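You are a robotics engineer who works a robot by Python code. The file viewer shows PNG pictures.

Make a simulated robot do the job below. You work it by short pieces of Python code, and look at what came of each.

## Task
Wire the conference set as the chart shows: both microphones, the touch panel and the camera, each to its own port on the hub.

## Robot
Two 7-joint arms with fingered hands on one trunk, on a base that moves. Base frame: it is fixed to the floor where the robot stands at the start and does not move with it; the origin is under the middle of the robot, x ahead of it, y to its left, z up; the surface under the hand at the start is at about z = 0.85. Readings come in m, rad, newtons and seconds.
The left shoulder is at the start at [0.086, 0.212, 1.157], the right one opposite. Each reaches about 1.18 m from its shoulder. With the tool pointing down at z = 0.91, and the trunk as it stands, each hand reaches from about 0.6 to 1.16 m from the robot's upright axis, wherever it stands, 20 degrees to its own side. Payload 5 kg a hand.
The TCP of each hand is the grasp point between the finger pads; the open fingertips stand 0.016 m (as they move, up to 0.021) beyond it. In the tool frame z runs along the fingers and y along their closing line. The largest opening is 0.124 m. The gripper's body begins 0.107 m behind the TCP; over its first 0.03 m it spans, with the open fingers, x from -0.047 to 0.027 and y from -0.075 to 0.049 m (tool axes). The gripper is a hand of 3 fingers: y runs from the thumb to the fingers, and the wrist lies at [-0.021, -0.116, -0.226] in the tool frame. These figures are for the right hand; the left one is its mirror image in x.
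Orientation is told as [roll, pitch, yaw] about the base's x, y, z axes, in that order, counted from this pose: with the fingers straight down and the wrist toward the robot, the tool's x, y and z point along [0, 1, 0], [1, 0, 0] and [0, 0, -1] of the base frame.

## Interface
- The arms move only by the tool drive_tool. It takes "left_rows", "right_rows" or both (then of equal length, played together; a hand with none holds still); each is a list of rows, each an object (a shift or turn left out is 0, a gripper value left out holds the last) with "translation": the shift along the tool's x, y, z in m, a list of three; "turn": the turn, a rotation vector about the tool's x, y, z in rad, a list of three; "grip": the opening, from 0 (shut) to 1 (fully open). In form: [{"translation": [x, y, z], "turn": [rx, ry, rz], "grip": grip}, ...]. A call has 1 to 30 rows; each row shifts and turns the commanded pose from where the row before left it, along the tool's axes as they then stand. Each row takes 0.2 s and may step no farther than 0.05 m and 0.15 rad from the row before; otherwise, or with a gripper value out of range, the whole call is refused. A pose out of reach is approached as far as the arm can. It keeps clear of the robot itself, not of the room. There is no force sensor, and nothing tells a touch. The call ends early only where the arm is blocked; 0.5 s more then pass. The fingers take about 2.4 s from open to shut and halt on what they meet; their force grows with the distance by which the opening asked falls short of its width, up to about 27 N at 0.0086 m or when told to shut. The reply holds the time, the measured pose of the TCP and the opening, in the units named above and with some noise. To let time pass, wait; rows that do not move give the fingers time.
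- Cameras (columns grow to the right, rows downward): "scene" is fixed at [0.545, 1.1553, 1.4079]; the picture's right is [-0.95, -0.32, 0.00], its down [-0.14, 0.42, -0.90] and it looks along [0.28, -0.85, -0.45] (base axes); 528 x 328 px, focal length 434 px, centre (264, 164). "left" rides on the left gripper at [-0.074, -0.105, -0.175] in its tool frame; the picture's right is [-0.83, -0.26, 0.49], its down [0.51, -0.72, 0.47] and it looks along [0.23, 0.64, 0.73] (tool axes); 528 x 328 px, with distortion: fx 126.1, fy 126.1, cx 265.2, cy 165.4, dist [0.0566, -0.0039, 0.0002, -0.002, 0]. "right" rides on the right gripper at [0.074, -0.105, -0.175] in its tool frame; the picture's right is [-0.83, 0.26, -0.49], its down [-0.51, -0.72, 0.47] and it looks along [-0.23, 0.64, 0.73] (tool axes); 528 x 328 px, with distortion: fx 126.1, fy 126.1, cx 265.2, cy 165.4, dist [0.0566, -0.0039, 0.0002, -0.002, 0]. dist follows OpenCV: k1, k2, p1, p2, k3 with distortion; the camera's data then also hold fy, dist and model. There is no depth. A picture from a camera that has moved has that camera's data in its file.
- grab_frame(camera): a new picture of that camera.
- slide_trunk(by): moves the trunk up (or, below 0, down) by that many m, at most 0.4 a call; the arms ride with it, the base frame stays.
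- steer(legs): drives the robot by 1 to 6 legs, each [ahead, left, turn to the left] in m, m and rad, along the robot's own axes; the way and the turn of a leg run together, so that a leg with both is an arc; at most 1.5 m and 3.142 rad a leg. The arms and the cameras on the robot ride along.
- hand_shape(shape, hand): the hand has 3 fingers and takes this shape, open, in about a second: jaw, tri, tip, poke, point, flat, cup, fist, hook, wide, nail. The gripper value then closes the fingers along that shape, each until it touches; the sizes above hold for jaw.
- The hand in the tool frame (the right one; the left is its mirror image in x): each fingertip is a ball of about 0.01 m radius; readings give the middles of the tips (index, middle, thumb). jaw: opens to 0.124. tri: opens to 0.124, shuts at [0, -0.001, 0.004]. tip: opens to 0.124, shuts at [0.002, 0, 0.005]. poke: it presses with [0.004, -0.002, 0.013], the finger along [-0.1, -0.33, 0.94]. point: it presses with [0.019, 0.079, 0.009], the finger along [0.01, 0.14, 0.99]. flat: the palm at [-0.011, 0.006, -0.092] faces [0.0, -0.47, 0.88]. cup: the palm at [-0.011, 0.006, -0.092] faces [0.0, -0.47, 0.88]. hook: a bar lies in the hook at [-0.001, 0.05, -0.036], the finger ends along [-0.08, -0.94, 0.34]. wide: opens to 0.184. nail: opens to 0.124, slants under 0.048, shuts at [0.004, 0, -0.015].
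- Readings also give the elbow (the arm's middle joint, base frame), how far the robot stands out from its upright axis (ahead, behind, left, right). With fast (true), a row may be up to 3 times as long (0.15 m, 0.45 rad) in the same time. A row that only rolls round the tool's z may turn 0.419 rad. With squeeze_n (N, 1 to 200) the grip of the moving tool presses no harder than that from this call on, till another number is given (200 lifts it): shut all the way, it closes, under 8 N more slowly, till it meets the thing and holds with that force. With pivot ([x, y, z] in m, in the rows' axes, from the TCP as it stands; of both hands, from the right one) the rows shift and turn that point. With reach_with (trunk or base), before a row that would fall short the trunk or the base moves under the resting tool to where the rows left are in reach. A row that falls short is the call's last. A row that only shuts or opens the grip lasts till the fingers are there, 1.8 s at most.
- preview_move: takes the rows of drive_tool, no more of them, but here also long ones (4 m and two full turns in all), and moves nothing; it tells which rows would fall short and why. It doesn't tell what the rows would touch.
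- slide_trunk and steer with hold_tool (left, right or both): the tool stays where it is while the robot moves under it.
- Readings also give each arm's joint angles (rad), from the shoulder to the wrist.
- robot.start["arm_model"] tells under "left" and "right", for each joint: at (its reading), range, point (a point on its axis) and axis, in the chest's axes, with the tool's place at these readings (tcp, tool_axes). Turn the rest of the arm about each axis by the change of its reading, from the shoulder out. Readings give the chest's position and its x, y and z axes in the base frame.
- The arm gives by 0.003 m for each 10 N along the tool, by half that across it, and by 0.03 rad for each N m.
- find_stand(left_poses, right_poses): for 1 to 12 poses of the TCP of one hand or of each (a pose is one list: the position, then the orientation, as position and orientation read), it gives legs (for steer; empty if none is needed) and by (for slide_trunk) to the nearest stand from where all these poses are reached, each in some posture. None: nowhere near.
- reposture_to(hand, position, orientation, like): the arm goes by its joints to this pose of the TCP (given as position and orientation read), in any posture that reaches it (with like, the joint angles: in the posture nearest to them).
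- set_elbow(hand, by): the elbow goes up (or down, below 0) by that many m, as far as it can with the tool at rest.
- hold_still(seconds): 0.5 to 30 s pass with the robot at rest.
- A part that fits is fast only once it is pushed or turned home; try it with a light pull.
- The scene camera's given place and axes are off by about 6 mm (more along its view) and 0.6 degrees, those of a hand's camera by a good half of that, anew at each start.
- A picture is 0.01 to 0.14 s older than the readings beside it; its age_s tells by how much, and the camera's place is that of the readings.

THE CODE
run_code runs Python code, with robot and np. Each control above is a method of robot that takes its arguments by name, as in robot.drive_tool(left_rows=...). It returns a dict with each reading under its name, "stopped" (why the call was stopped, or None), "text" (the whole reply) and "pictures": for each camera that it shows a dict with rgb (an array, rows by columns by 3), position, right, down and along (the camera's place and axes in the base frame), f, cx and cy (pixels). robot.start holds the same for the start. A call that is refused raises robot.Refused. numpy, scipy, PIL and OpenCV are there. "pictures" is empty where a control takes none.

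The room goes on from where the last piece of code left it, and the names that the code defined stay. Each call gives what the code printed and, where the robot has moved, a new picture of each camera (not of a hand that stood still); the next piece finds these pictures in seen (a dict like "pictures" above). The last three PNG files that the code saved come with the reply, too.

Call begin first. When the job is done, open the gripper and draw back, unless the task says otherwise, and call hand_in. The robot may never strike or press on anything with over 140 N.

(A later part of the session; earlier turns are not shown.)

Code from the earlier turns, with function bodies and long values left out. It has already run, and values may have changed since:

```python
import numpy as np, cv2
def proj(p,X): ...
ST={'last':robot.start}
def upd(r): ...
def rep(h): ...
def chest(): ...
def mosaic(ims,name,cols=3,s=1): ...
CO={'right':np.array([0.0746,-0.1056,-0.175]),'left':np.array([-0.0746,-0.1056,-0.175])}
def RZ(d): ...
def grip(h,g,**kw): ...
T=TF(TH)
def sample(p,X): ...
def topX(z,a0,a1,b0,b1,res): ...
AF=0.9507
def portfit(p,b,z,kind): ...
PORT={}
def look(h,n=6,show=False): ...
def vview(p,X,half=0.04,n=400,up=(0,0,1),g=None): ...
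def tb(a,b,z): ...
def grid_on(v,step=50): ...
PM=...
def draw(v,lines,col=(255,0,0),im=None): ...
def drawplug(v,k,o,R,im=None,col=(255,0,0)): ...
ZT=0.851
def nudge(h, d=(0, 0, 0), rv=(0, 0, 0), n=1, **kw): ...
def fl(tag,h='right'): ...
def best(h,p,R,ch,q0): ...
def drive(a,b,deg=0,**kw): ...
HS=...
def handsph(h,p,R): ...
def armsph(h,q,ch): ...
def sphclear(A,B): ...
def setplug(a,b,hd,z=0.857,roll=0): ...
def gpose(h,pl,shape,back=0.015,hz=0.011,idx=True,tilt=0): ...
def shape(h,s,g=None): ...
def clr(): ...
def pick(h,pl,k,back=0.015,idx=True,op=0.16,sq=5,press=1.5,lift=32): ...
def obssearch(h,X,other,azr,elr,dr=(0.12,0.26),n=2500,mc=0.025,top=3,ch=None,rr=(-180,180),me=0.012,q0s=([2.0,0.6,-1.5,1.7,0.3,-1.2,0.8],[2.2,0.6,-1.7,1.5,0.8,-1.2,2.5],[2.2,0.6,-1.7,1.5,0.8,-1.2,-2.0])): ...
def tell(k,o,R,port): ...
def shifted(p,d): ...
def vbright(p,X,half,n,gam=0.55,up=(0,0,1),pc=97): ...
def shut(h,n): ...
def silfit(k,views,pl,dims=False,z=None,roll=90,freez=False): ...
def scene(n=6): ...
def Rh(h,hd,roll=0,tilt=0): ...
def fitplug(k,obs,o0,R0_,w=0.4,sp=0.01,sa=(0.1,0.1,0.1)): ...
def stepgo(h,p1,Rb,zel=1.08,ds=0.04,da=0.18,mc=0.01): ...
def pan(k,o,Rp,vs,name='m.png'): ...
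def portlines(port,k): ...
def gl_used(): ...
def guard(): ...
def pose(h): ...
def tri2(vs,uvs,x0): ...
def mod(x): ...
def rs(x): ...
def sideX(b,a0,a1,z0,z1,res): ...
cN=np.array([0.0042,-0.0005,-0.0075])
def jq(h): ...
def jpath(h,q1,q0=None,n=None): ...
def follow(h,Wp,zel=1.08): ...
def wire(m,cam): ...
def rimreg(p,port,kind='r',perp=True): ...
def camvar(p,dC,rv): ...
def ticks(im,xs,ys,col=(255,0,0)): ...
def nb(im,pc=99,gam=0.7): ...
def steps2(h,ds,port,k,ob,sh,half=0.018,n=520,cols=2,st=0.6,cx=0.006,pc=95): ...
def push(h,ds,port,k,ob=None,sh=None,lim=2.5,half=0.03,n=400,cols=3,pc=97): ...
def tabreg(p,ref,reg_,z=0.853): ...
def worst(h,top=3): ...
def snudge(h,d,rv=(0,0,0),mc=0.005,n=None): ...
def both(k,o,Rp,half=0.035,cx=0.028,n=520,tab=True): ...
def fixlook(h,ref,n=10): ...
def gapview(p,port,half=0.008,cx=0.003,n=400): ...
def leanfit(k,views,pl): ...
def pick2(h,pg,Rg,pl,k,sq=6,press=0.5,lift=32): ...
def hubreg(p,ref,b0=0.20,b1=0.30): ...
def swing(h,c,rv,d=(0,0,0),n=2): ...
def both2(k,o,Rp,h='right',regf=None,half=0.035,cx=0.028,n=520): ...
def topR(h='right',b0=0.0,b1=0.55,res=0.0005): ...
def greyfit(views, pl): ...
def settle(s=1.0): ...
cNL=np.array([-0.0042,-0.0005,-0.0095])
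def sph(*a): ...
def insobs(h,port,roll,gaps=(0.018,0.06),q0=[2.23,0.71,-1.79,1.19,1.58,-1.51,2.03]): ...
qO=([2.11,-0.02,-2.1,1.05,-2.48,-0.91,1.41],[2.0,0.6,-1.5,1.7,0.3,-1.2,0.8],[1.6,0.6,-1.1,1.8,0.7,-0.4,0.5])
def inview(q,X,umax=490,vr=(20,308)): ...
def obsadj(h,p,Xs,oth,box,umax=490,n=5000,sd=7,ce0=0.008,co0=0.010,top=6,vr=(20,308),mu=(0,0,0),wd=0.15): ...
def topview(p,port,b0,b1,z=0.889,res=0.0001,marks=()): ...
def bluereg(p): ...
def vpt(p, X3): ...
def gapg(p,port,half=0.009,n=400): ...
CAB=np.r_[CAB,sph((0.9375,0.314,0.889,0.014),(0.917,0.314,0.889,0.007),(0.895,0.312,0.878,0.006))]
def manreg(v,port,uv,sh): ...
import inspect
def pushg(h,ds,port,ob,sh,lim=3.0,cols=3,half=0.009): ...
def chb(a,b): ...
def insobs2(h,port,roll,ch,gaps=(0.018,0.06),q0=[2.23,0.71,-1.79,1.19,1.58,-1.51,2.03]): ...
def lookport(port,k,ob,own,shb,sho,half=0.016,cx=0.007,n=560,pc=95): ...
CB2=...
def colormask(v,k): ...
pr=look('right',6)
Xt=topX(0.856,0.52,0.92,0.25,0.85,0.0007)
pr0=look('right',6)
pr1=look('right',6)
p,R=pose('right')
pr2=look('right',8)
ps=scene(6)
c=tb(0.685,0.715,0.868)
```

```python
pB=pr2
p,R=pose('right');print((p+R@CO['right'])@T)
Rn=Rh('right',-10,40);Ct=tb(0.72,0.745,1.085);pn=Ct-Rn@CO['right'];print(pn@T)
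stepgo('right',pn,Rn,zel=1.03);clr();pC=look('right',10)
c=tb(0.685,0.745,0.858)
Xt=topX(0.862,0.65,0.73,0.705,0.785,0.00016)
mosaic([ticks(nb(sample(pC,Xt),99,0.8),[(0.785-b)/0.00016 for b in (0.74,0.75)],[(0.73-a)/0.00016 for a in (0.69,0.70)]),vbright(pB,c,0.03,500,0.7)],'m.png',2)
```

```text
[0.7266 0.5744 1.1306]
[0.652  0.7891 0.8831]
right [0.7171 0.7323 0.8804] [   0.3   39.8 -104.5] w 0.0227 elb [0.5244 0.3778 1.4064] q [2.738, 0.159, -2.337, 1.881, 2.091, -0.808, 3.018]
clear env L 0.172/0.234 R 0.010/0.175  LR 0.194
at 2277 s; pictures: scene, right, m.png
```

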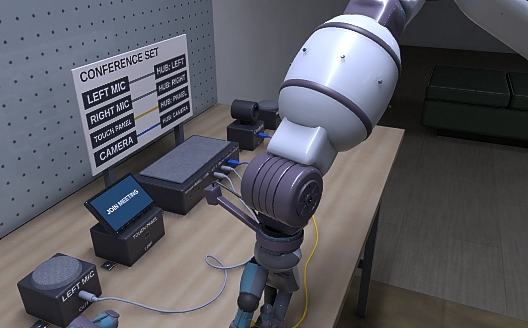

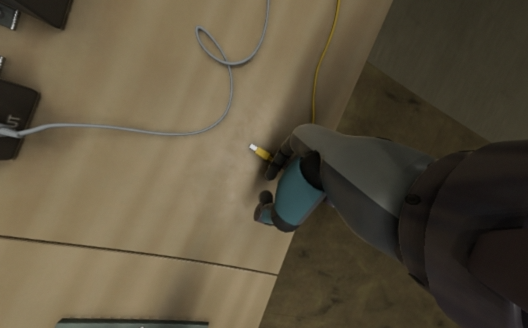

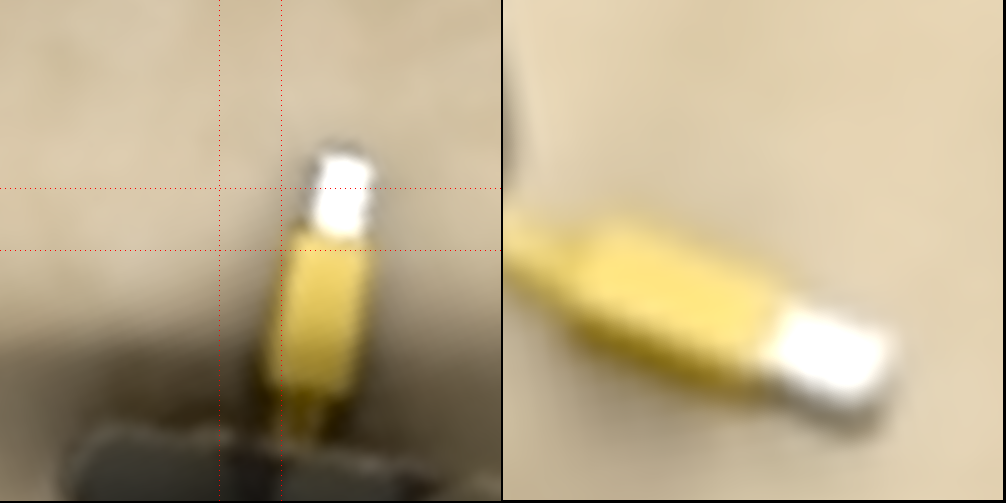

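```python
p,R=pose('right');stepgo('right',p+T@[0,-0.03,0.09],R,zel=1.03)
stepgo('right',tb(0.70,0.52,1.10),Rh('right',15,55),zel=1.05);clr()
r=upd(robot.set_elbow(hand='right',by=-0.12));rep('right')
stepgo('left',tb(0.72,1.02,1.06),Rh('left',0,-40),zel=1.05);clr()
drive(0.0,0.38);clr()
stepgo('left',tb(0.66,0.83,0.90),Rh('left',-8,0),zel=1.05);pB=look('left',10)
stepgo('left',tb(0.645,0.775,0.905),Rh('left',-8,0),zel=1.05);pC=look('left',10)
ply=silfit('y',[pB,pC],setplug(0.693,0.731,-7,ZT+0.008,90))
mosaic([drawplug(vview(q,ply[0]-0.009*ply[1][:,0],0.035,450),'y',*ply) for q in (pB,pC)],'m.png',2)
```

```text
right [0.7167 0.7009 0.9719] [   0.3   39.8 -104.5] w 0.0227 elb [0.4979 0.2927 1.4031] q [2.752, 0.342, -2.155, 1.908, 2.059, -1.051, 3.005]
right [0.742  0.4578 1.0998] [ -0.1  54.9 -80. ] w 0.0227 elb [0.3825 0.0851 1.3013] q [2.632, 0.899, -1.878, 1.724, 2.152, -1.456, 2.075]
clear env L 0.173/0.232 R 0.218/0.363  LR 0.435
right [0.7413 0.4571 1.0993] [ -0.3  55.  -80.2] w 0.0227 elb [0.4112 0.0808 1.1807] q [2.185, 0.901, -1.279, 1.726, 1.918, -1.714, 2.208]
left [0.804  0.9563 1.0615] [ 0.2 40.5 85.3] w 0.0209 elb [0.4508 1.2684 1.1721] q [2.147, 1.094, -1.264, 1.719, 1.674, -1.847, 2.229]
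clear env L 0.191/0.305 R 0.218/0.291  LR 0.452
base [-0.0004  0.382  -0.3351] [0.0999, 0.3743, 1.1685]
clear env L 0.191/0.305 R 0.219/0.290  LR 0.452
left [0.7281 0.7752 0.899 ] [-0.1 -0.1 77.2] w 0.0209 elb [0.3844 0.9941 1.1361] q [2.056, 1.187, -1.531, 2.018, 1.0, -1.944, 2.168]
left [0.7046 0.7178 0.9069] [ 0.1  0.2 77.3] w 0.0209 elb [0.4098 0.9749 1.1534] q [2.164, 1.121, -1.639, 2.094, 1.098, -1.988, 2.318]
y [0.6892 0.7295 0.8588] hd -9.9 dims [0.025  0.0155 0.0125] rms 0.150
at 2309 s; pictures: scene, right, left, m.png
```

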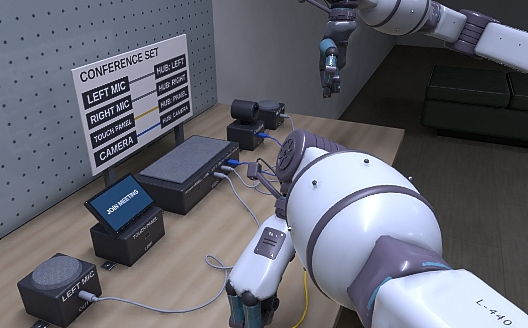

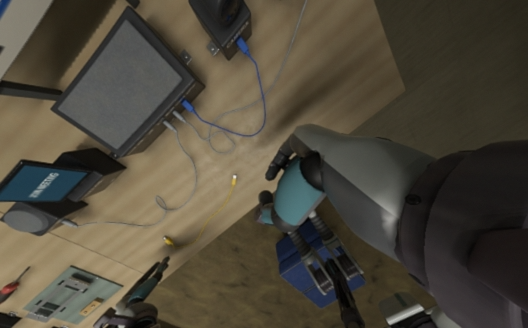

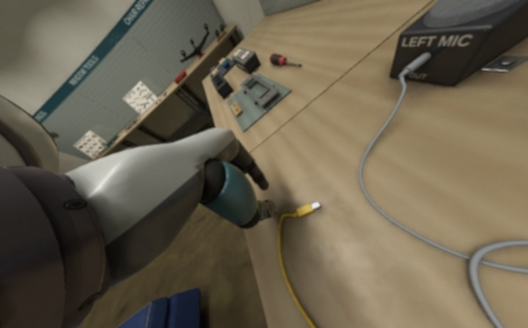

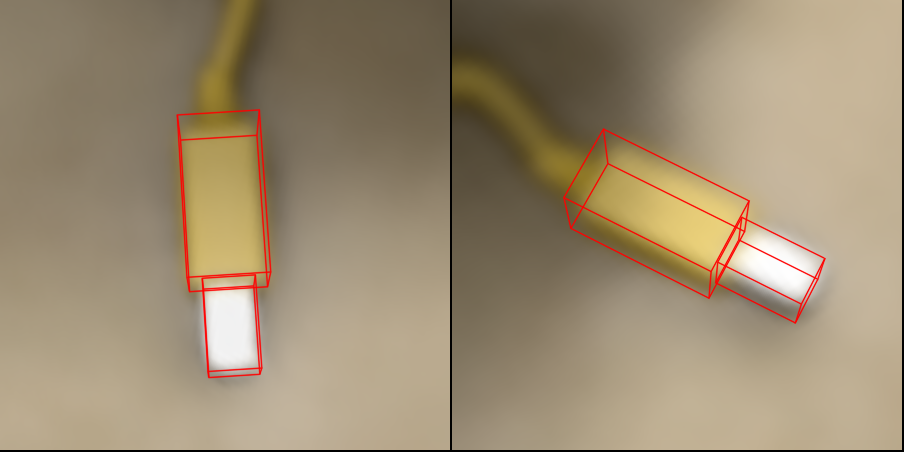

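```python
drive(-0.05,0.38,hold_tool='left');rep('left')
pg,Rg=gpose('left',ply,'nail',0.013)
stepgo('left',pg+T@[-0.02,0.05,0.05],Rg,zel=1.05);shape('left','nail',0.17);pC=look('left',10)
ply=silfit('y',[pC],ply)
pg,Rg=gpose('left',ply,'nail',0.013)
stepgo('left',pg+[0,0,0.04],Rg,zel=1.05)
pick('left',ply,'y',back=0.013,sq=6,press=0.8,lift=24)
shut('left',10);fl('10N','left')
```

```text
base [-0.046   0.3809 -0.1632] [0.0535, 0.3757, 1.1684]
left [0.7077 0.7175 0.9064] [ 0.1  0.2 77.3] w 0.0209 elb [0.3903 0.9592 1.1588] q [2.147, 1.052, -1.634, 1.958, 1.07, -1.953, 2.255]
left [0.7138 0.7268 0.8973] [ 0.1  0.3 75.5] w 0.0209 elb [0.3834 0.9627 1.155 ] q [2.136, 1.063, -1.639, 1.941, 1.042, -1.916, 2.208]
nail 2318.2 w 0.0222 gap 43.4 [[-5.2, 21.2, -15.3], [12.9, -4.2, -56.1], [-2.8, -22.1, -16.3]]
y [0.689  0.7293 0.8588] hd -9.3 dims [0.025  0.0155 0.0125] rms 0.213
left [0.732  0.6724 0.8879] [-0.3  0.1 75.3] w 0.0222 elb [0.4259 0.9251 1.167 ] q [2.201, 0.949, -1.737, 1.902, 1.093, -1.897, 2.302]
descend 18 [-1.7 -0.2 19. ] [ 0.57 -0.09  0.08]
descend 5 [1.4 1.7 3.6] [-0.2   0.21  0.48]
down [-1.6  2.9 -0.2]
down 2325.8 w 0.0222 gap 43.4 [[-5.2, 21.2, -15.3], [12.9, -4.2, -56.1], [-2.8, -22.1, -16.3]]
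shut 2328.3 w 0.0071 gap 29.8 [[-6.2, 13.9, -14.1], [13.0, -2.7, -70.3], [-3.2, -15.6, -16.7]]
[-1.6  2.9 -0.1]
up 2329.9 w 0.0071 gap 30.5 [[-6.2, 13.9, -14.1], [13.0, -2.7, -70.3], [-2.3, -16.2, -17.4]]
10N 2331.3 w 0.0074 gap 28.6 [[-6.1, 13.2, -13.8], [13.7, -3.3, -70.8], [-3.1, -15.1, -16.8]]
at 2331 s; pictures: scene, right, left, m.png
```

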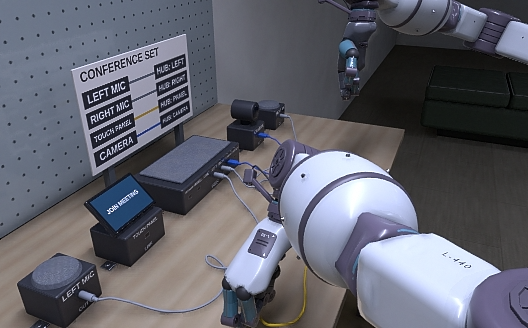

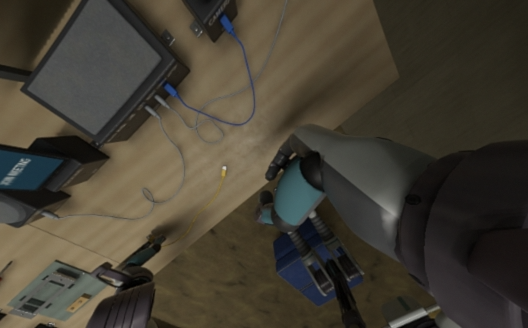

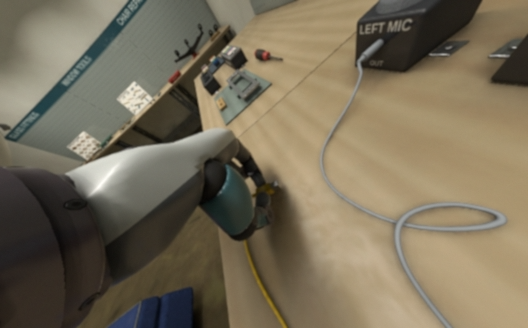

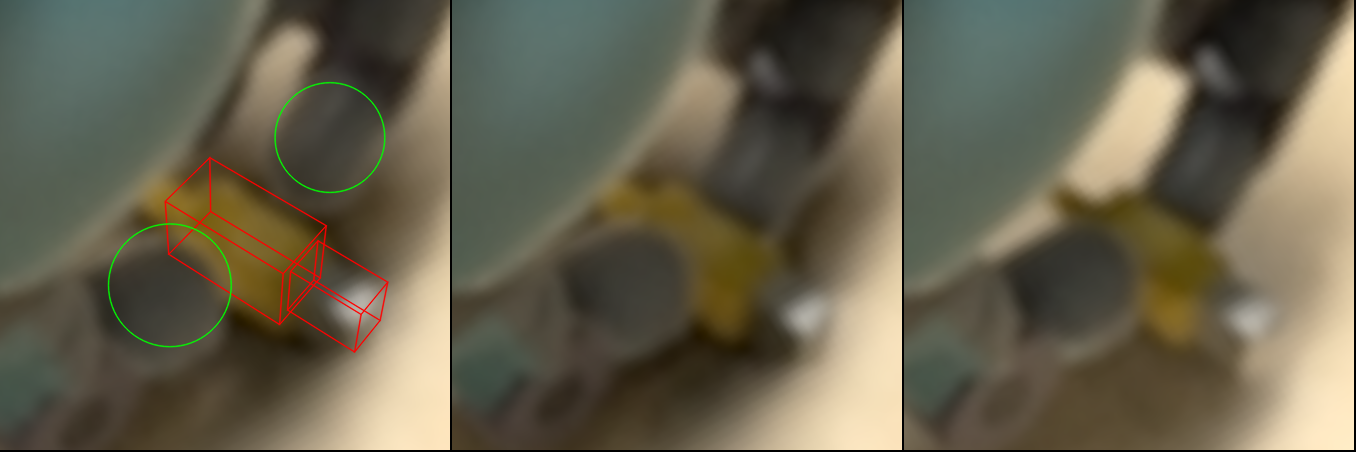

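```python
ok=stepgo('left',tb(0.675,0.73,0.93),Rh('left',-10,-55),zel=1.03,ds=0.02)
ok=ok and stepgo('left',tb(0.675,0.73,0.955),Rh('left',-10,-105),zel=1.03,ds=0.02);clr();fl('over','left');settle(1.0)
ok=ok and stepgo('left',tb(0.675,0.735,0.905),Rh('left',-10,-60),zel=1.03,ds=0.02)
if ok:
    p,R=pose('left');nudge('left',[4,0,(0.880-p[2])*1000],n=5);settle(0.7);print(pose('left')[0]@T);fl('low','left')
    pr0=look('left',6)
    grip('left',0.11);settle(1.0);grip('left',0.17);settle(1.5);fl('open','left')
    pr1=look('left',6)
    p,R=pose('left');nudge('left',(-R[:,2]*0.045)@T*1000+[0,0,5],n=6);nudge('left',[0,0,30],n=4);settle(0.6)
    pr2=look('left',8)
    c=tb(0.685,0.725,0.868)
    mosaic([vbright(q,c,0.05,400,0.7) for q in (pr0,pr1,pr2)],'m.png',3)
```

```text
left [0.7321 0.6726 0.9306] [-0.7 55.1 74.6] w 0.0074 elb [0.3415 0.9931 1.1428] q [2.1, 1.168, -1.51, 1.627, 1.855, -1.499, 1.845]
left [0.7357 0.6707 0.9547] [ 178.1   75.1 -106.9] w 0.0073 elb [0.3502 0.9834 1.0795] q [1.822, 1.134, -1.401, 1.29, 2.662, -1.538, 1.424]
clear env L 0.028/0.090 R 0.219/0.313  LR 0.493
over 2344.3 w 0.0073 gap 28.6 [[-6.1, 13.2, -13.8], [13.7, -3.3, -70.8], [-3.1, -15.1, -16.8]]
left [0.7325 0.6775 0.904 ] [-0.3 60.2 75.2] w 0.0069 elb [0.3422 0.9905 1.1399] q [2.026, 1.173, -1.515, 1.578, 1.923, -1.435, 1.77]
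[0.6775 0.7364 0.882 ]
low 2352.6 w 0.0062 gap 28.2 [[-5.6, 11.9, -13.8], [13.7, -3.3, -70.8], [-3.3, -16.0, -17.1]]
open 2357.7 w 0.0213 gap 42.4 [[-5.3, 21.4, -14.1], [13.2, -3.3, -57.4], [-3.6, -20.8, -17.5]]
at 2361 s; pictures: scene, left, m.png
```

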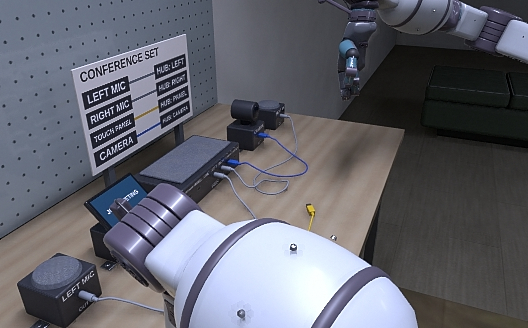

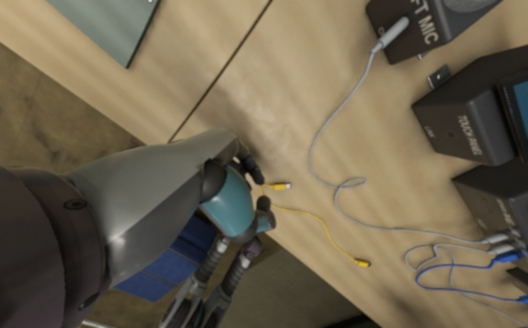

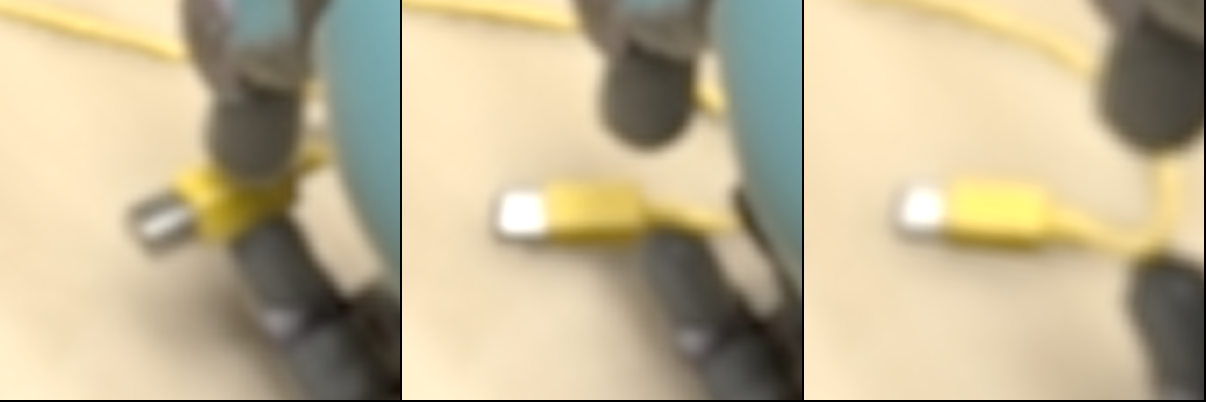

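```python
stepgo('left',tb(0.68,0.82,0.91),Rh('left',-25,-5),zel=1.05);pB=look('left',10)
stepgo('left',tb(0.655,0.775,0.90),Rh('left',-25,0),zel=1.05);pC=look('left',10)
Xt=topX(0.860,0.64,0.74,0.67,0.77,0.0002)
mosaic([ticks(nb(sample(q,Xt),99,0.8),[(0.77-b)/0.0002 for b in (0.71,0.73)],[(0.74-a)/0.0002 for a in (0.69,0.71)]) for q in (pB,pC)],'m.png',2)
```

```text
left [0.7472 0.7611 0.9105] [-0.3  4.8 60.2] w 0.023 elb [0.3513 0.9858 1.1763] q [2.26, 1.147, -1.738, 1.885, 1.061, -1.663, 1.866]
left [0.7163 0.717  0.8989] [ 0.2  0.1 60.2] w 0.023 elb [0.3683 0.9744 1.1682] q [2.231, 1.105, -1.742, 2.009, 0.991, -1.763, 2.009]
at 2370 s; pictures: scene, left, m.png
```

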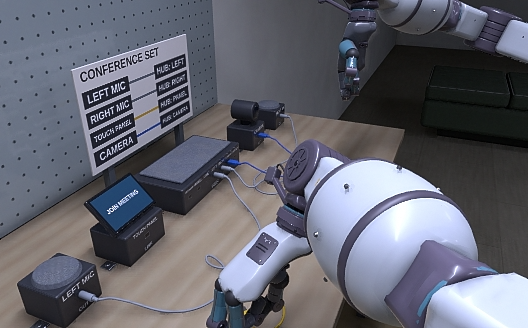

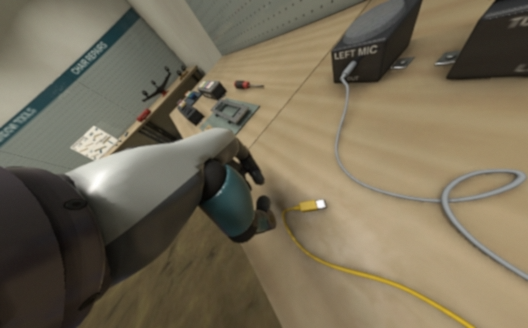

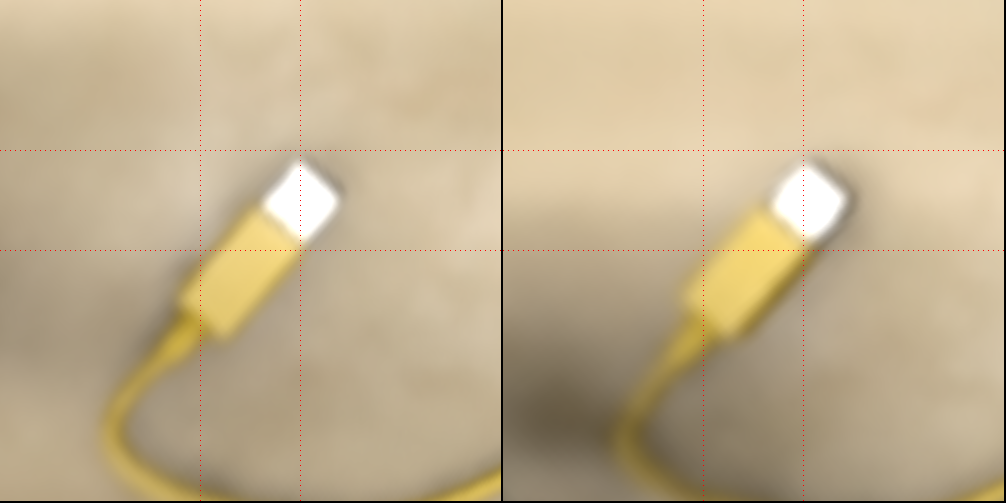

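```python
PM['y'].update(L=0.025,w=0.013,h=0.013)
ply=silfit('y',[pB,pC],setplug(0.6955,0.7137,-42,ZT+0.0065,0),roll=0)
ims=[drawplug(vview(q,ply[0]-0.009*ply[1][:,0],0.028,450),'y',*ply) for q in (pB,pC)]
mosaic(ims,'m2.png',2)
pg,Rg=gpose('left',ply,'nail',0.0155)
grip('left',0.18)
stepgo('left',pg+[0,0,0.04],Rg,zel=1.05)
pick('left',ply,'y',back=0.0155,sq=6,press=1.0,lift=24)
shut('left',9);fl('9N','left')
```

```text
y [0.6941 0.7142 0.8575] hd -40.9 dims [0.025 0.013 0.013] rms 0.139
left [0.7377 0.6683 0.8857] [ 0.1 -0.2 44.6] w 0.0218 elb [0.386  0.9603 1.1671] q [2.194, 1.058, -1.744, 2.011, 0.916, -1.618, 1.84]
descend 18 [ 0.9  0.7 19.1] [ 0.2  -0.03 -0.12]
descend 5 [-0.7 -0.7  4.2] [-0.43  0.3  -0.24]
down [-0.6 -0.2  1.7]
down 2378.0 w 0.0218 gap 43.4 [[-5.3, 21.4, -14.1], [13.2, -3.3, -57.4], [-1.4, -21.7, -17.4]]
shut 2380.1 w 0.0087 gap 30.8 [[-6.4, 13.4, -13.9], [13.0, -4.5, -69.9], [-3.0, -17.1, -16.5]]
[-0.6 -0.3  1.6]
up 2381.7 w 0.0087 gap 30.8 [[-6.4, 13.4, -13.9], [12.5, -1.8, -70.6], [-3.0, -17.1, -16.5]]
9N 2383.1 w 0.007 gap 31.2 [[-6.4, 13.4, -13.9], [12.5, -1.8, -70.6], [-2.8, -17.4, -17.5]]
at 2383 s; pictures: scene, left, m2.png, m.png
```

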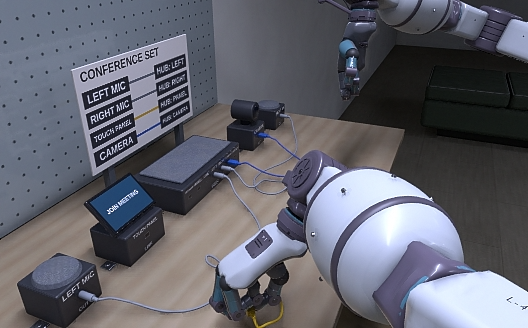

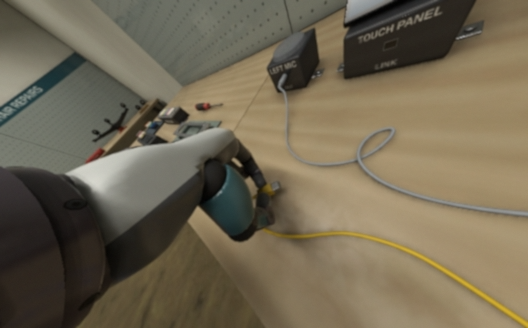

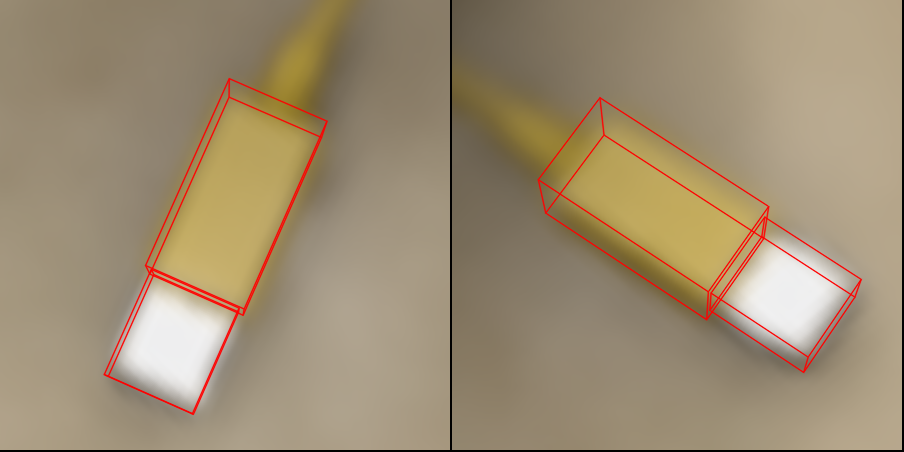

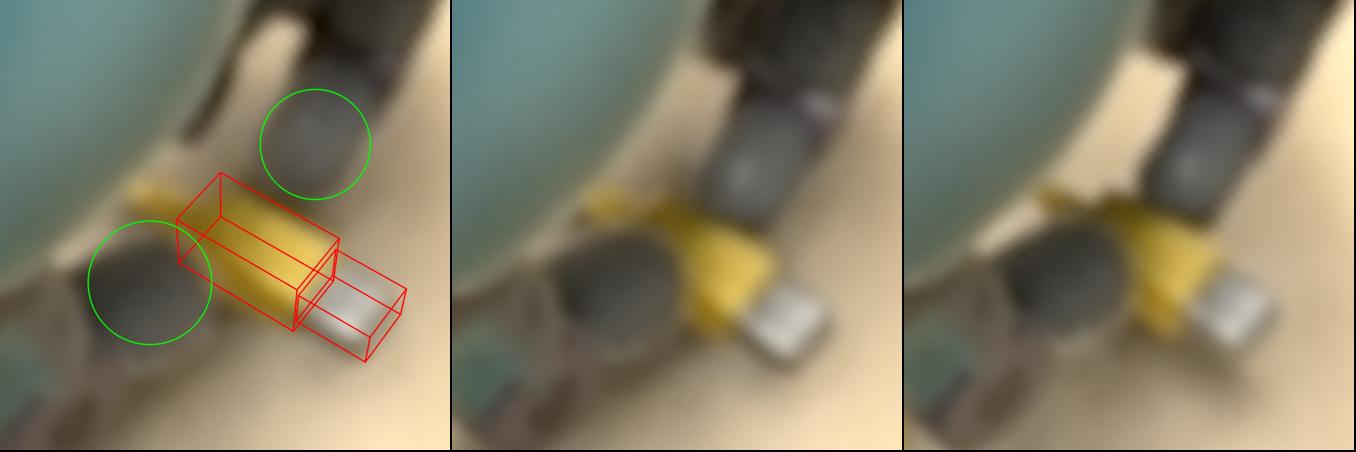

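```python
ok=stepgo('left',tb(0.71,0.71,0.93),Rh('left',-15,0),zel=1.05,ds=0.025)
ok=ok and stepgo('left',tb(0.78,0.68,0.93),Rh('left',0,0),zel=1.05,ds=0.025);fl('','left')
drive(0.03,0.298,hold_tool='left');clr()
Rn=Rh('left',0,0);pn=T@(PORT['PANEL']+[-0.075,0,0.008])-Rn@cNL
stepgo('left',pn+[0,0,0.02],Rn,zel=1.05,ds=0.025);stepgo('left',pn,Rn,zel=1.05,ds=0.025);fl('','left');clr()
X=T@PORT['PANEL'];oth=insobs2('left','PANEL',0,chest(),gaps=(0.02,0.045,0.075))
res=obssearch('right',X,oth,(52,72),(8,30),(0.10,0.16),n=12000,mc=0.014,top=6,q0s=[[2.07,0,-2.05,1.06,-2.54,-1.0,1.3]]+list(qO),me=0.012)
```

```text
left [0.7649 0.6485 0.929 ] [-0.1  0.1 70.4] w 0.007 elb [0.4437 0.9018 1.1871] q [2.274, 0.885, -1.738, 1.831, 1.119, -1.883, 2.187]
left [0.8351 0.6136 0.933 ] [-0.2 -0.1 85.1] w 0.007 elb [0.5039 0.8157 1.2421] q [2.368, 0.648, -1.941, 1.503, 1.325, -1.829, 2.36]
 2391.2 w 0.007 gap 31.2 [[-6.4, 13.4, -13.9], [12.5, -1.8, -70.6], [-2.8, -17.4, -17.5]]
base [0.029  0.2952 0.0087] [0.1215, 0.2859, 1.1682]
clear env L 0.063/0.192 R 0.216/0.283  LR 0.356
left [0.9192 0.5583 0.9066] [-0.2 -0.1 85.1] w 0.007 elb [0.5657 0.7334 1.228 ] q [2.342, 0.675, -1.953, 1.459, 1.285, -1.782, 2.307]
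left [0.9209 0.561  0.8881] [ 0.3  0.1 85.1] w 0.007 elb [0.5711 0.7324 1.2178] q [2.33, 0.668, -1.972, 1.443, 1.288, -1.756, 2.306]
 2402.5 w 0.007 gap 31.2 [[-6.4, 13.4, -13.9], [12.5, -1.8, -70.6], [-2.8, -17.4, -17.5]]
clear env L 0.018/0.093 R 0.216/0.285  LR 0.327
PANEL 0.0000 mg 0.31 [ 2.37  0.65 -2.06  1.44  1.33 -1.7   2.33] env -0.002
 n 1
 mm/px 0.62 cl 0.016 0.043 az 59 el 19 d 0.16 uv 78 64 roll 172 C [0.874 0.504 0.942] [0.775 0.695 0.972] [-142.   52.  131.] [ 2.2   0.02 -2.15  1.25 -2.36 -0.73  1.26]
at 2403 s; pictures: scene, right, left
```

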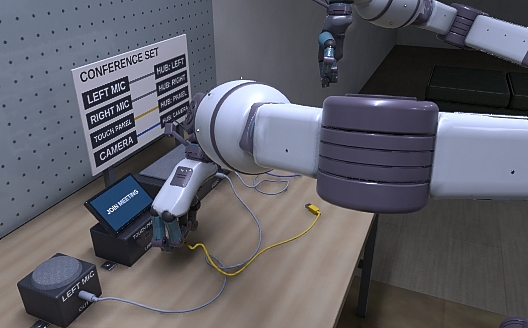

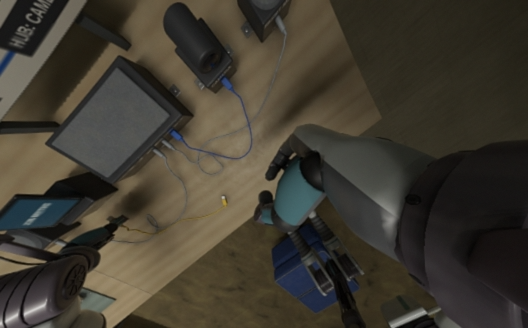

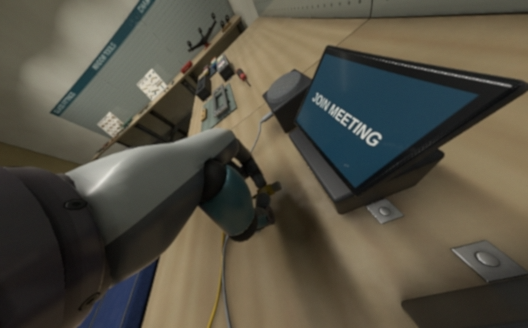

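```python
pO,RO,qOb=res[0]
snudge('left',[22,0,-3]);settle(0.5);clr()
pS=pO+T@[-0.05,-0.27,0.14];e,mg,qS,el=best('right',pS,RO,chest(),qOb);print((pS@T).round(3),e,mg,qS.round(2),el.round(2))
p,R=pose('right');print((p@T).round(3),jq('right'))
stepgo('right',tb(0.70,0.08,1.16),R,zel=1.08);clr()
pS0=tb(0.70,0.22,1.16);e,mg,qS0,el=best('right',pS0,RO,chest(),qS);print(e,mg,qS0.round(2),el.round(2))
Wp,cs=jpath('right',qS0)
qalt=qS0+np.array([0,0,0,0,np.pi,0,np.pi]);qalt[5]*=-1;print(qalt.round(2))
```

```text
clear env L 0.014/0.073 R 0.216/0.285  LR 0.333
[0.725 0.425 1.112] 2.5102155068867934e-05 0.3492250463654969 [ 2.52  0.58 -2.21  1.79 -2.51 -0.78  1.37] [ 0.49 -0.2   1.29]
[0.731 0.136 1.101] [ 2.204  0.904 -1.306  1.726  1.93  -1.7    2.201]
right [0.7044 0.0229 1.1623] [ -0.2  55.  -79.5] w 0.0227 elb [ 0.3761 -0.3295  1.2051] q [2.26, 0.99, -1.244, 1.735, 1.998, -1.813, 2.18]
clear env L 0.014/0.073 R 0.273/0.315  LR 0.398
6.448846592187737e-05 0.06962798836810569 [ 2.68  0.95 -2.32  1.86 -2.79 -1.02  1.6 ] [ 0.36 -0.32  1.3 ]
jpath n 20 min hand/arm/other/|q6| [0.175 0.244 0.273 1.022]
[ 2.68  0.95 -2.32  1.86  0.35  1.02  4.74]
at 2408 s; pictures: scene, right, left
```

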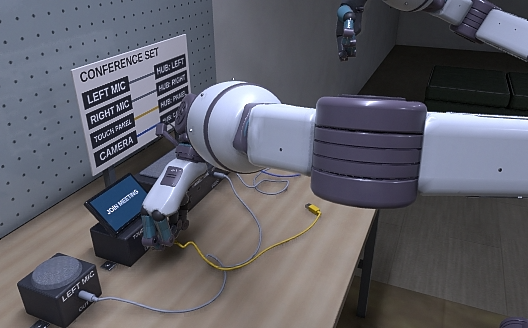

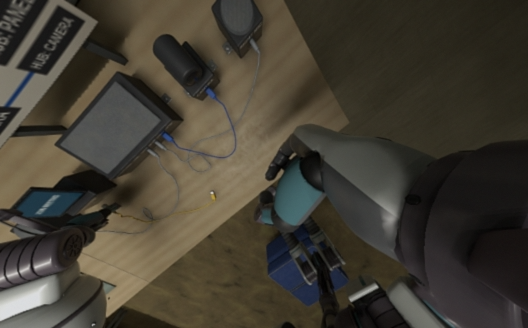

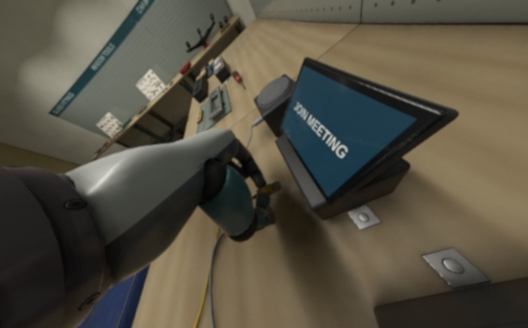

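```python
pS0=tb(0.74,0.30,1.15);e,mg,qS0,el=best('right',pS0,RO,chest(),qS);print(e,mg,qS0.round(2),el.round(2))
Wp,cs=jpath('right',qS0);P_=np.array([w[0]@T for w in Wp]);print(P_.min(0).round(2),P_.max(0).round(2))
if cs[:3].min()>0.08 and P_[:,0].min()>0.45:
    ok=follow('right',Wp);clr()
```

```text
3.99307405830691e-05 0.19357872815930044 [ 2.61  0.76 -2.28  1.77 -2.67 -0.96  1.52] [ 0.43 -0.27  1.31]
jpath n 19 min hand/arm/other/|q6| [0.145 0.199 0.184 0.963]
[ 0.74 -0.09  1.12] [0.97 0.3  1.41]
right [0.7648 0.2371 1.1464] [-141.9   51.9  126.1] w 0.0227 elb [ 0.4294 -0.2585  1.3159] q [2.653, 0.738, -2.342, 1.763, -2.615, -0.986, 1.482]
clear env L 0.015/0.070 R 0.141/0.195  LR 0.185
at 2429 s; pictures: scene, right
```

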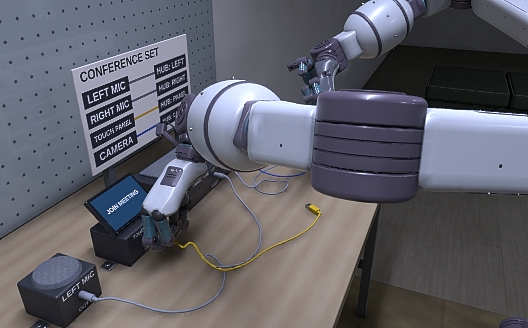

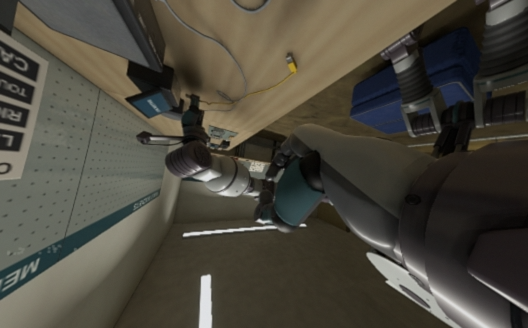

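```python
ok=stepgo('right',pO+T@[-0.03,-0.25,0.05],RO,zel=1.05);clr()
ok=ok and stepgo('right',pO+T@[-0.02,-0.03,0.008],RO,zel=1.05,mc=0.01);clr()
pr=look('right',8);print(pr['position']@T)
X=T@PORT['PANEL'];oth=np.r_[insobs2('left','PANEL',0,chest(),gaps=(0.02,0.035,0.053))]
out=obsadj('right',pr,[X,X-T@[0.04,0,0.003]],oth,[(0.875,0.915),(0.49,0.545),(0.895,0.935)],umax=490,n=9000,sd=7,ce0=0.010,co0=0.008)
```

```text
right [0.7764 0.383  1.0219] [-141.8   51.9  126.1] w 0.0227 elb [ 0.526  -0.1685  1.2355] q [2.37, 0.504, -2.215, 1.684, -2.51, -0.798, 1.269]
clear env L 0.015/0.070 R 0.080/0.105  LR 0.098
right [0.8098 0.5985 0.9814] [-141.7   51.9  126. ] w 0.0227 elb [0.5948 0.0085 1.1763] q [2.215, 0.117, -2.103, 1.382, -2.405, -0.675, 1.248]
clear env L 0.015/0.070 R 0.039/0.063  LR 0.049
[0.8529 0.4737 0.9524]
PANEL 0.0000 mg 0.32 [ 2.36  0.61 -2.05  1.37  1.33 -1.69  2.29] env -0.002
976
0.016 0.021 [0.889 0.539 0.926] [-4.  5.  0.] [ 44.  83. 167. 105.] mg 0.32 arm 0.050 0.039 q6 -0.76
0.016 0.021 [0.889 0.535 0.914] [3. 5. 0.] [ 41.  86. 165. 107.] mg 0.35 arm 0.031 0.048 q6 -0.82
0.016 0.019 [0.882 0.543 0.915] [ 9. -1. -7.] [ 72.  52. 182.  84.] mg 0.35 arm 0.016 0.049 q6 -0.70
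0.019 0.023 [0.896 0.534 0.934] [-0. -1.  5.] [ 57.  38. 176.  82.] mg 0.34 arm 0.046 0.041 q6 -0.87
0.018 0.021 [0.899 0.53  0.929] [ 3. -2.  4.] [ 79.  47. 185.  86.] mg 0.35 arm 0.037 0.047 q6 -0.88
0.015 0.021 [0.906 0.531 0.923] [4. 1. 8.] [ 58.  49. 179.  90.] mg 0.34 arm 0.031 0.046 q6 -1.00
at 2440 s; pictures: scene, right
```

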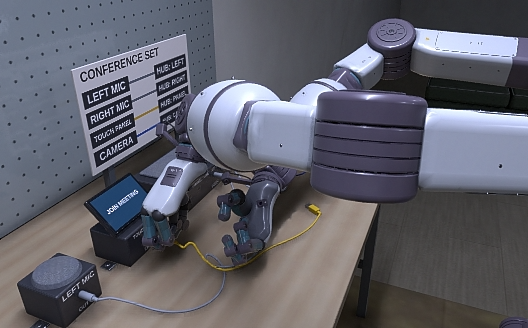

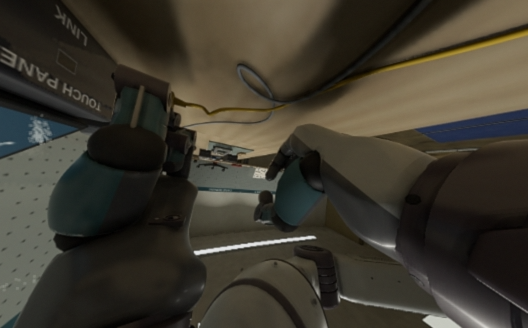

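```python
out=obsadj('right',pr,[X,X-T@[0.03,0,0.003]],oth,[(0.918,0.935),(0.515,0.545),(0.89,0.92)],umax=495,n=14000,sd=9,ce0=0.009,co0=0.008,mu=(0,0,10),top=8)
for o_ in out: print((o_[0]@T).round(3),'%.3f'%sphclear(np.r_[handsph('right',*o_),armsph('right',best('right',*o_,chest(),jq('right'))[2],chest())],np.r_[CAB,CB2]))
```

```text
59
0.013 0.015 [0.92  0.541 0.918] [ 2.  2. 13.] [ 61.  63. 167.  94.] mg 0.29 arm 0.030 0.033 q6 -1.12
0.012 0.014 [0.92 0.54 0.9 ] [ 3. 10. 14.] [ 37. 122. 153. 128.] mg 0.29 arm 0.023 0.034 q6 -1.18
0.011 0.015 [0.918 0.537 0.912] [-1.  7. 12.] [ 55. 104. 159. 118.] mg 0.29 arm 0.035 0.033 q6 -1.10
0.011 0.017 [0.925 0.541 0.917] [ 8.  0. 17.] [ 55.  28. 169.  75.] mg 0.29 arm 0.020 0.037 q6 -1.24
0.011 0.014 [0.921 0.538 0.914] [ 5.  4. 14.] [ 60.  69. 165.  97.] mg 0.30 arm 0.026 0.036 q6 -1.16
0.012 0.013 [0.922 0.542 0.912] [ 6.  5. 15.] [ 45.  62. 162.  92.] mg 0.29 arm 0.023 0.034 q6 -1.19
0.011 0.020 [0.918 0.539 0.92 ] [ 6. -2. 15.] [ 44.  27. 162.  76.] mg 0.30 arm 0.023 0.039 q6 -1.17
0.010 0.013 [0.927 0.54  0.92 ] [ 5. -1. 15.] [ 93.  52. 184.  88.] mg 0.28 arm 0.024 0.034 q6 -1.18
[0.785 0.703 0.959] 0.026
[0.788 0.699 0.957] 0.017
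[0.788 0.703 0.952] 0.028
[0.779 0.689 0.971] 0.012
[0.786 0.697 0.964] 0.019
[0.785 0.697 0.969] 0.018
[0.775 0.694 0.962] 0.017
[0.786 0.696 0.962] 0.017
at 2440 s; pictures: none, as the robot has not moved
```

```python
snudge('left',[10,0,-3]);settle(0.5)
pT,RT=out[1]
ok=stepgo('right',pT+T@[-0.025,-0.01,0.015],RT,zel=1.04,mc=0.008,ds=0.025)
ok=ok and stepgo('right',pT,RT,zel=1.04,mc=0.006,ds=0.015);clr();fl('','left')
pr=look('right',12);pl_=look('left',12);print(pr['position']@T)
c=T@(PORT['PANEL']+[-0.018,0,0])
v1=vbright(pr,c,0.032,560,0.7,pc=97);v2=vbright(pl_,c,0.032,560,0.7,pc=97)
mosaic([grid_on(draw(v,portlines('PANEL','y'),(0,255,0))) for v in (v1,v2)],'m.png',2)
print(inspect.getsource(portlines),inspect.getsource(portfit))
```

```text
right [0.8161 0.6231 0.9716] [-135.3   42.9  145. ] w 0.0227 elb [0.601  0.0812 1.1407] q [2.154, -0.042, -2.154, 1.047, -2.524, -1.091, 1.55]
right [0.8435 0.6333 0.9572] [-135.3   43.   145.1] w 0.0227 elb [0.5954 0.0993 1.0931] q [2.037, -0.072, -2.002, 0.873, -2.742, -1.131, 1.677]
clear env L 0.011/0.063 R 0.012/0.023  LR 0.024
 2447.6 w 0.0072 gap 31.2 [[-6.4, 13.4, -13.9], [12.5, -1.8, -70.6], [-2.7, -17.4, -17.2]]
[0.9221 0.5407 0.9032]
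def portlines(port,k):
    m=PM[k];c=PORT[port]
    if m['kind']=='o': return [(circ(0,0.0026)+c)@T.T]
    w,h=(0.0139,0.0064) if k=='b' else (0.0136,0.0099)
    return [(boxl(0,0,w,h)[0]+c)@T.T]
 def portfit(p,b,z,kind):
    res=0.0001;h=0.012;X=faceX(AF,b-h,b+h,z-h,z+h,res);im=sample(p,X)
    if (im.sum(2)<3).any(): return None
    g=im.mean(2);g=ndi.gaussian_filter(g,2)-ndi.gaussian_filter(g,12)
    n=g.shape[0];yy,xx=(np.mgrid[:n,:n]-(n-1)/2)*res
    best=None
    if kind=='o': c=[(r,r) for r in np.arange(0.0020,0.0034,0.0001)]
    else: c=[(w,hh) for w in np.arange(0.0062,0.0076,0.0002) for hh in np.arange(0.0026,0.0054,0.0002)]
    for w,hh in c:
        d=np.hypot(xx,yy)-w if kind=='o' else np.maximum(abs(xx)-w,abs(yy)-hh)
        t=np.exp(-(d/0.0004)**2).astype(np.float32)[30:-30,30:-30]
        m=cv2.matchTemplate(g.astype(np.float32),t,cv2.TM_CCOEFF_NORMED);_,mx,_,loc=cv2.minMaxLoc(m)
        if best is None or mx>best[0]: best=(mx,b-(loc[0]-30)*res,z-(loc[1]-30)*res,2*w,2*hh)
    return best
at 2448 s; pictures: scene, right, left, m.png
```

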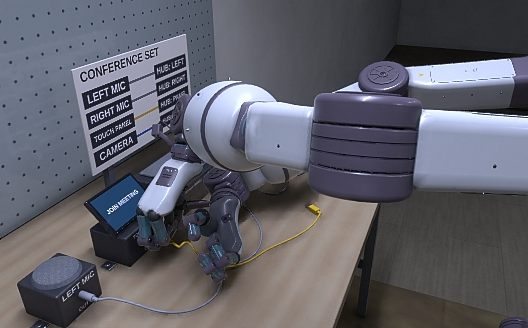

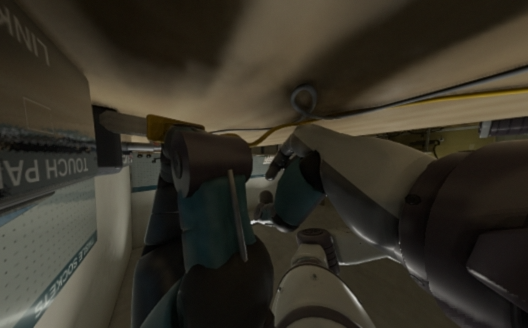

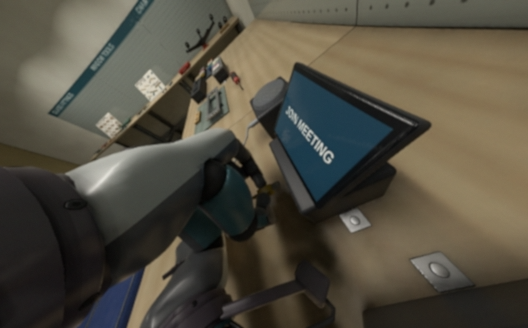

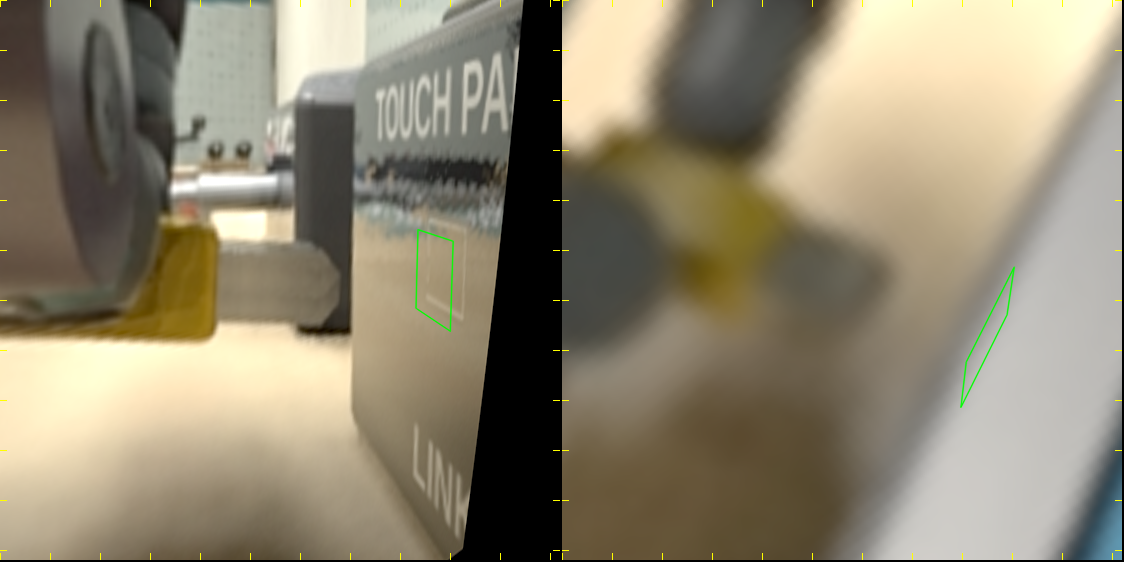

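```python
uv=proj(v1,T@PORT['PANEL'])[0]+[12,-11]
shL=manreg(v1,'PANEL',uv,[0,0,0]);print(shL)
prs=shifted(pr,shL)
c=T@(PORT['PANEL']+[-0.021,0,0])
w1=vbright(prs,c,0.016,640,0.75,pc=75)
Xt=topX(0.891,0.895,0.96,0.605,0.661,0.0001)
im2=ticks(nb(sample(pl_,Xt),80,0.7),[(0.661-0.6331)/0.0001],[(0.96-AF)/0.0001])
mosaic([grid_on(w1),grid_on(im2)],'m.png',2)
print(PM['b'])
```

```text
[-1.4384 -0.0351 -1.291 ]
{'kind': 'r', 'L': 0.0245, 'w': 0.0145, 'h': 0.0077, 'l': 0.0095, 'wp': 0.0118, 'hp': 0.0045, 'ls': 0.009, 'lt': 0.0022, 'wt': 0.0094, 'ht': 0.0018}
at 2448 s; pictures: m.png
```

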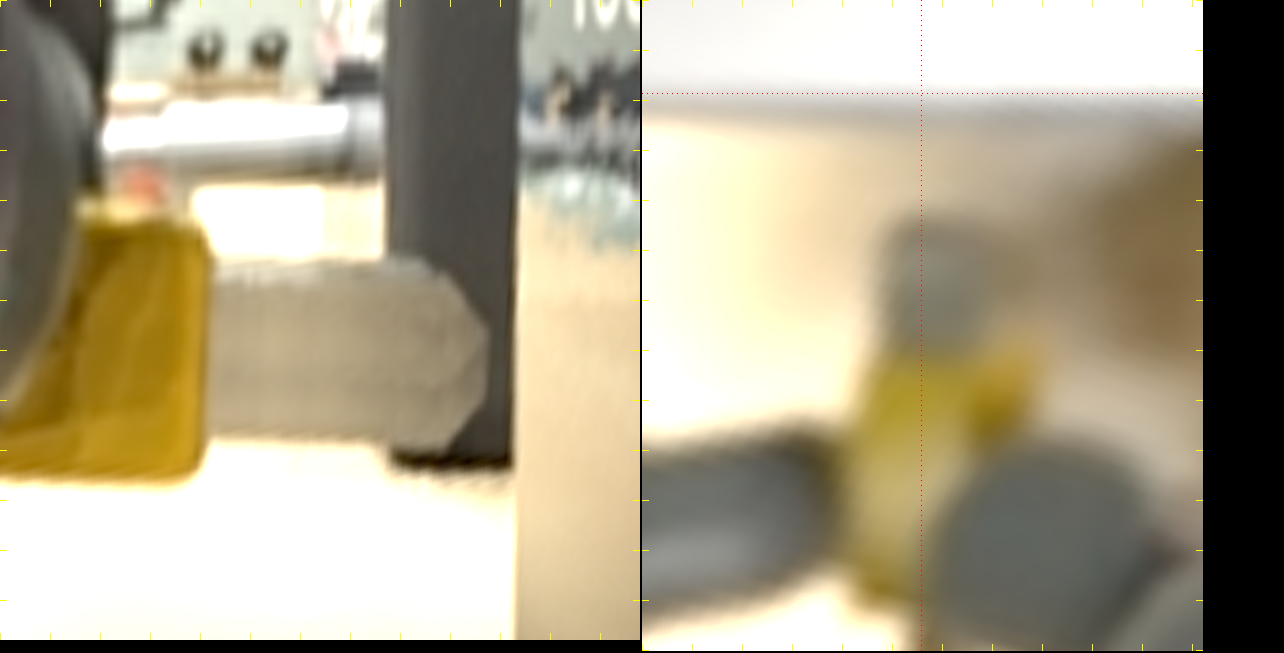

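```python
PM['y'].update(L=0.025,w=0.0148,h=0.0114,l=0.0135,wp=0.0117,hp=0.008,lt=0.0023,wt=0.0075,ht=0.0036)
# register the left camera on the panel: compare its top front edge and corners with the model
Xt=topX(0.925,0.935,0.985,0.55,0.72,0.00016)
imt=ticks(nb(sample(pl_,Xt),97,0.7),[(0.72-b)/0.00016 for b in (0.6331,0.6331-0.0675,0.6331+0.0675)],[(0.985-AF)/0.00016])
w2=vbright(pl_,c,0.022,640,0.75,pc=85)
m=PM['y']
obs=[(w1,(m['l']-m['lt'],-m['wp']/2,m['hp']/2),(432,268)),(w1,(m['l']-m['lt'],-m['wp']/2,-m['hp']/2),(443,447)),(w1,(0,-m['wp']/2,-m['hp']/2),(205,437)),(w1,(0,-m['w']/2,-m['h']/2),(203,480))]
o0=tb(0.9243,0.6315,0.889);o,Rp=fitplug('y',obs,o0,T@RZ(-12),sp=0.002,sa=(0.05,0.1,0.01));tell('y',o,Rp,'PANEL')
mosaic([grid_on(drawplug(v,'y',o,Rp)) for v in (w1,w2)],'m.png',2);mosaic([imt],'m2.png',1)
```

```text
res mm [ 0.4   0.01 -0.04 -0.32 -0.12  0.14 -0.26  0.15] shift [ 0.2  1.2 -0.8] rot [ 0.4 -1.2 -0. ]
tip-port mm [-12.77  -3.32  -0.41] yaw -12.0 pitch(up) 1.2 roll 0.4
at 2448 s; pictures: m.png, m2.png
```

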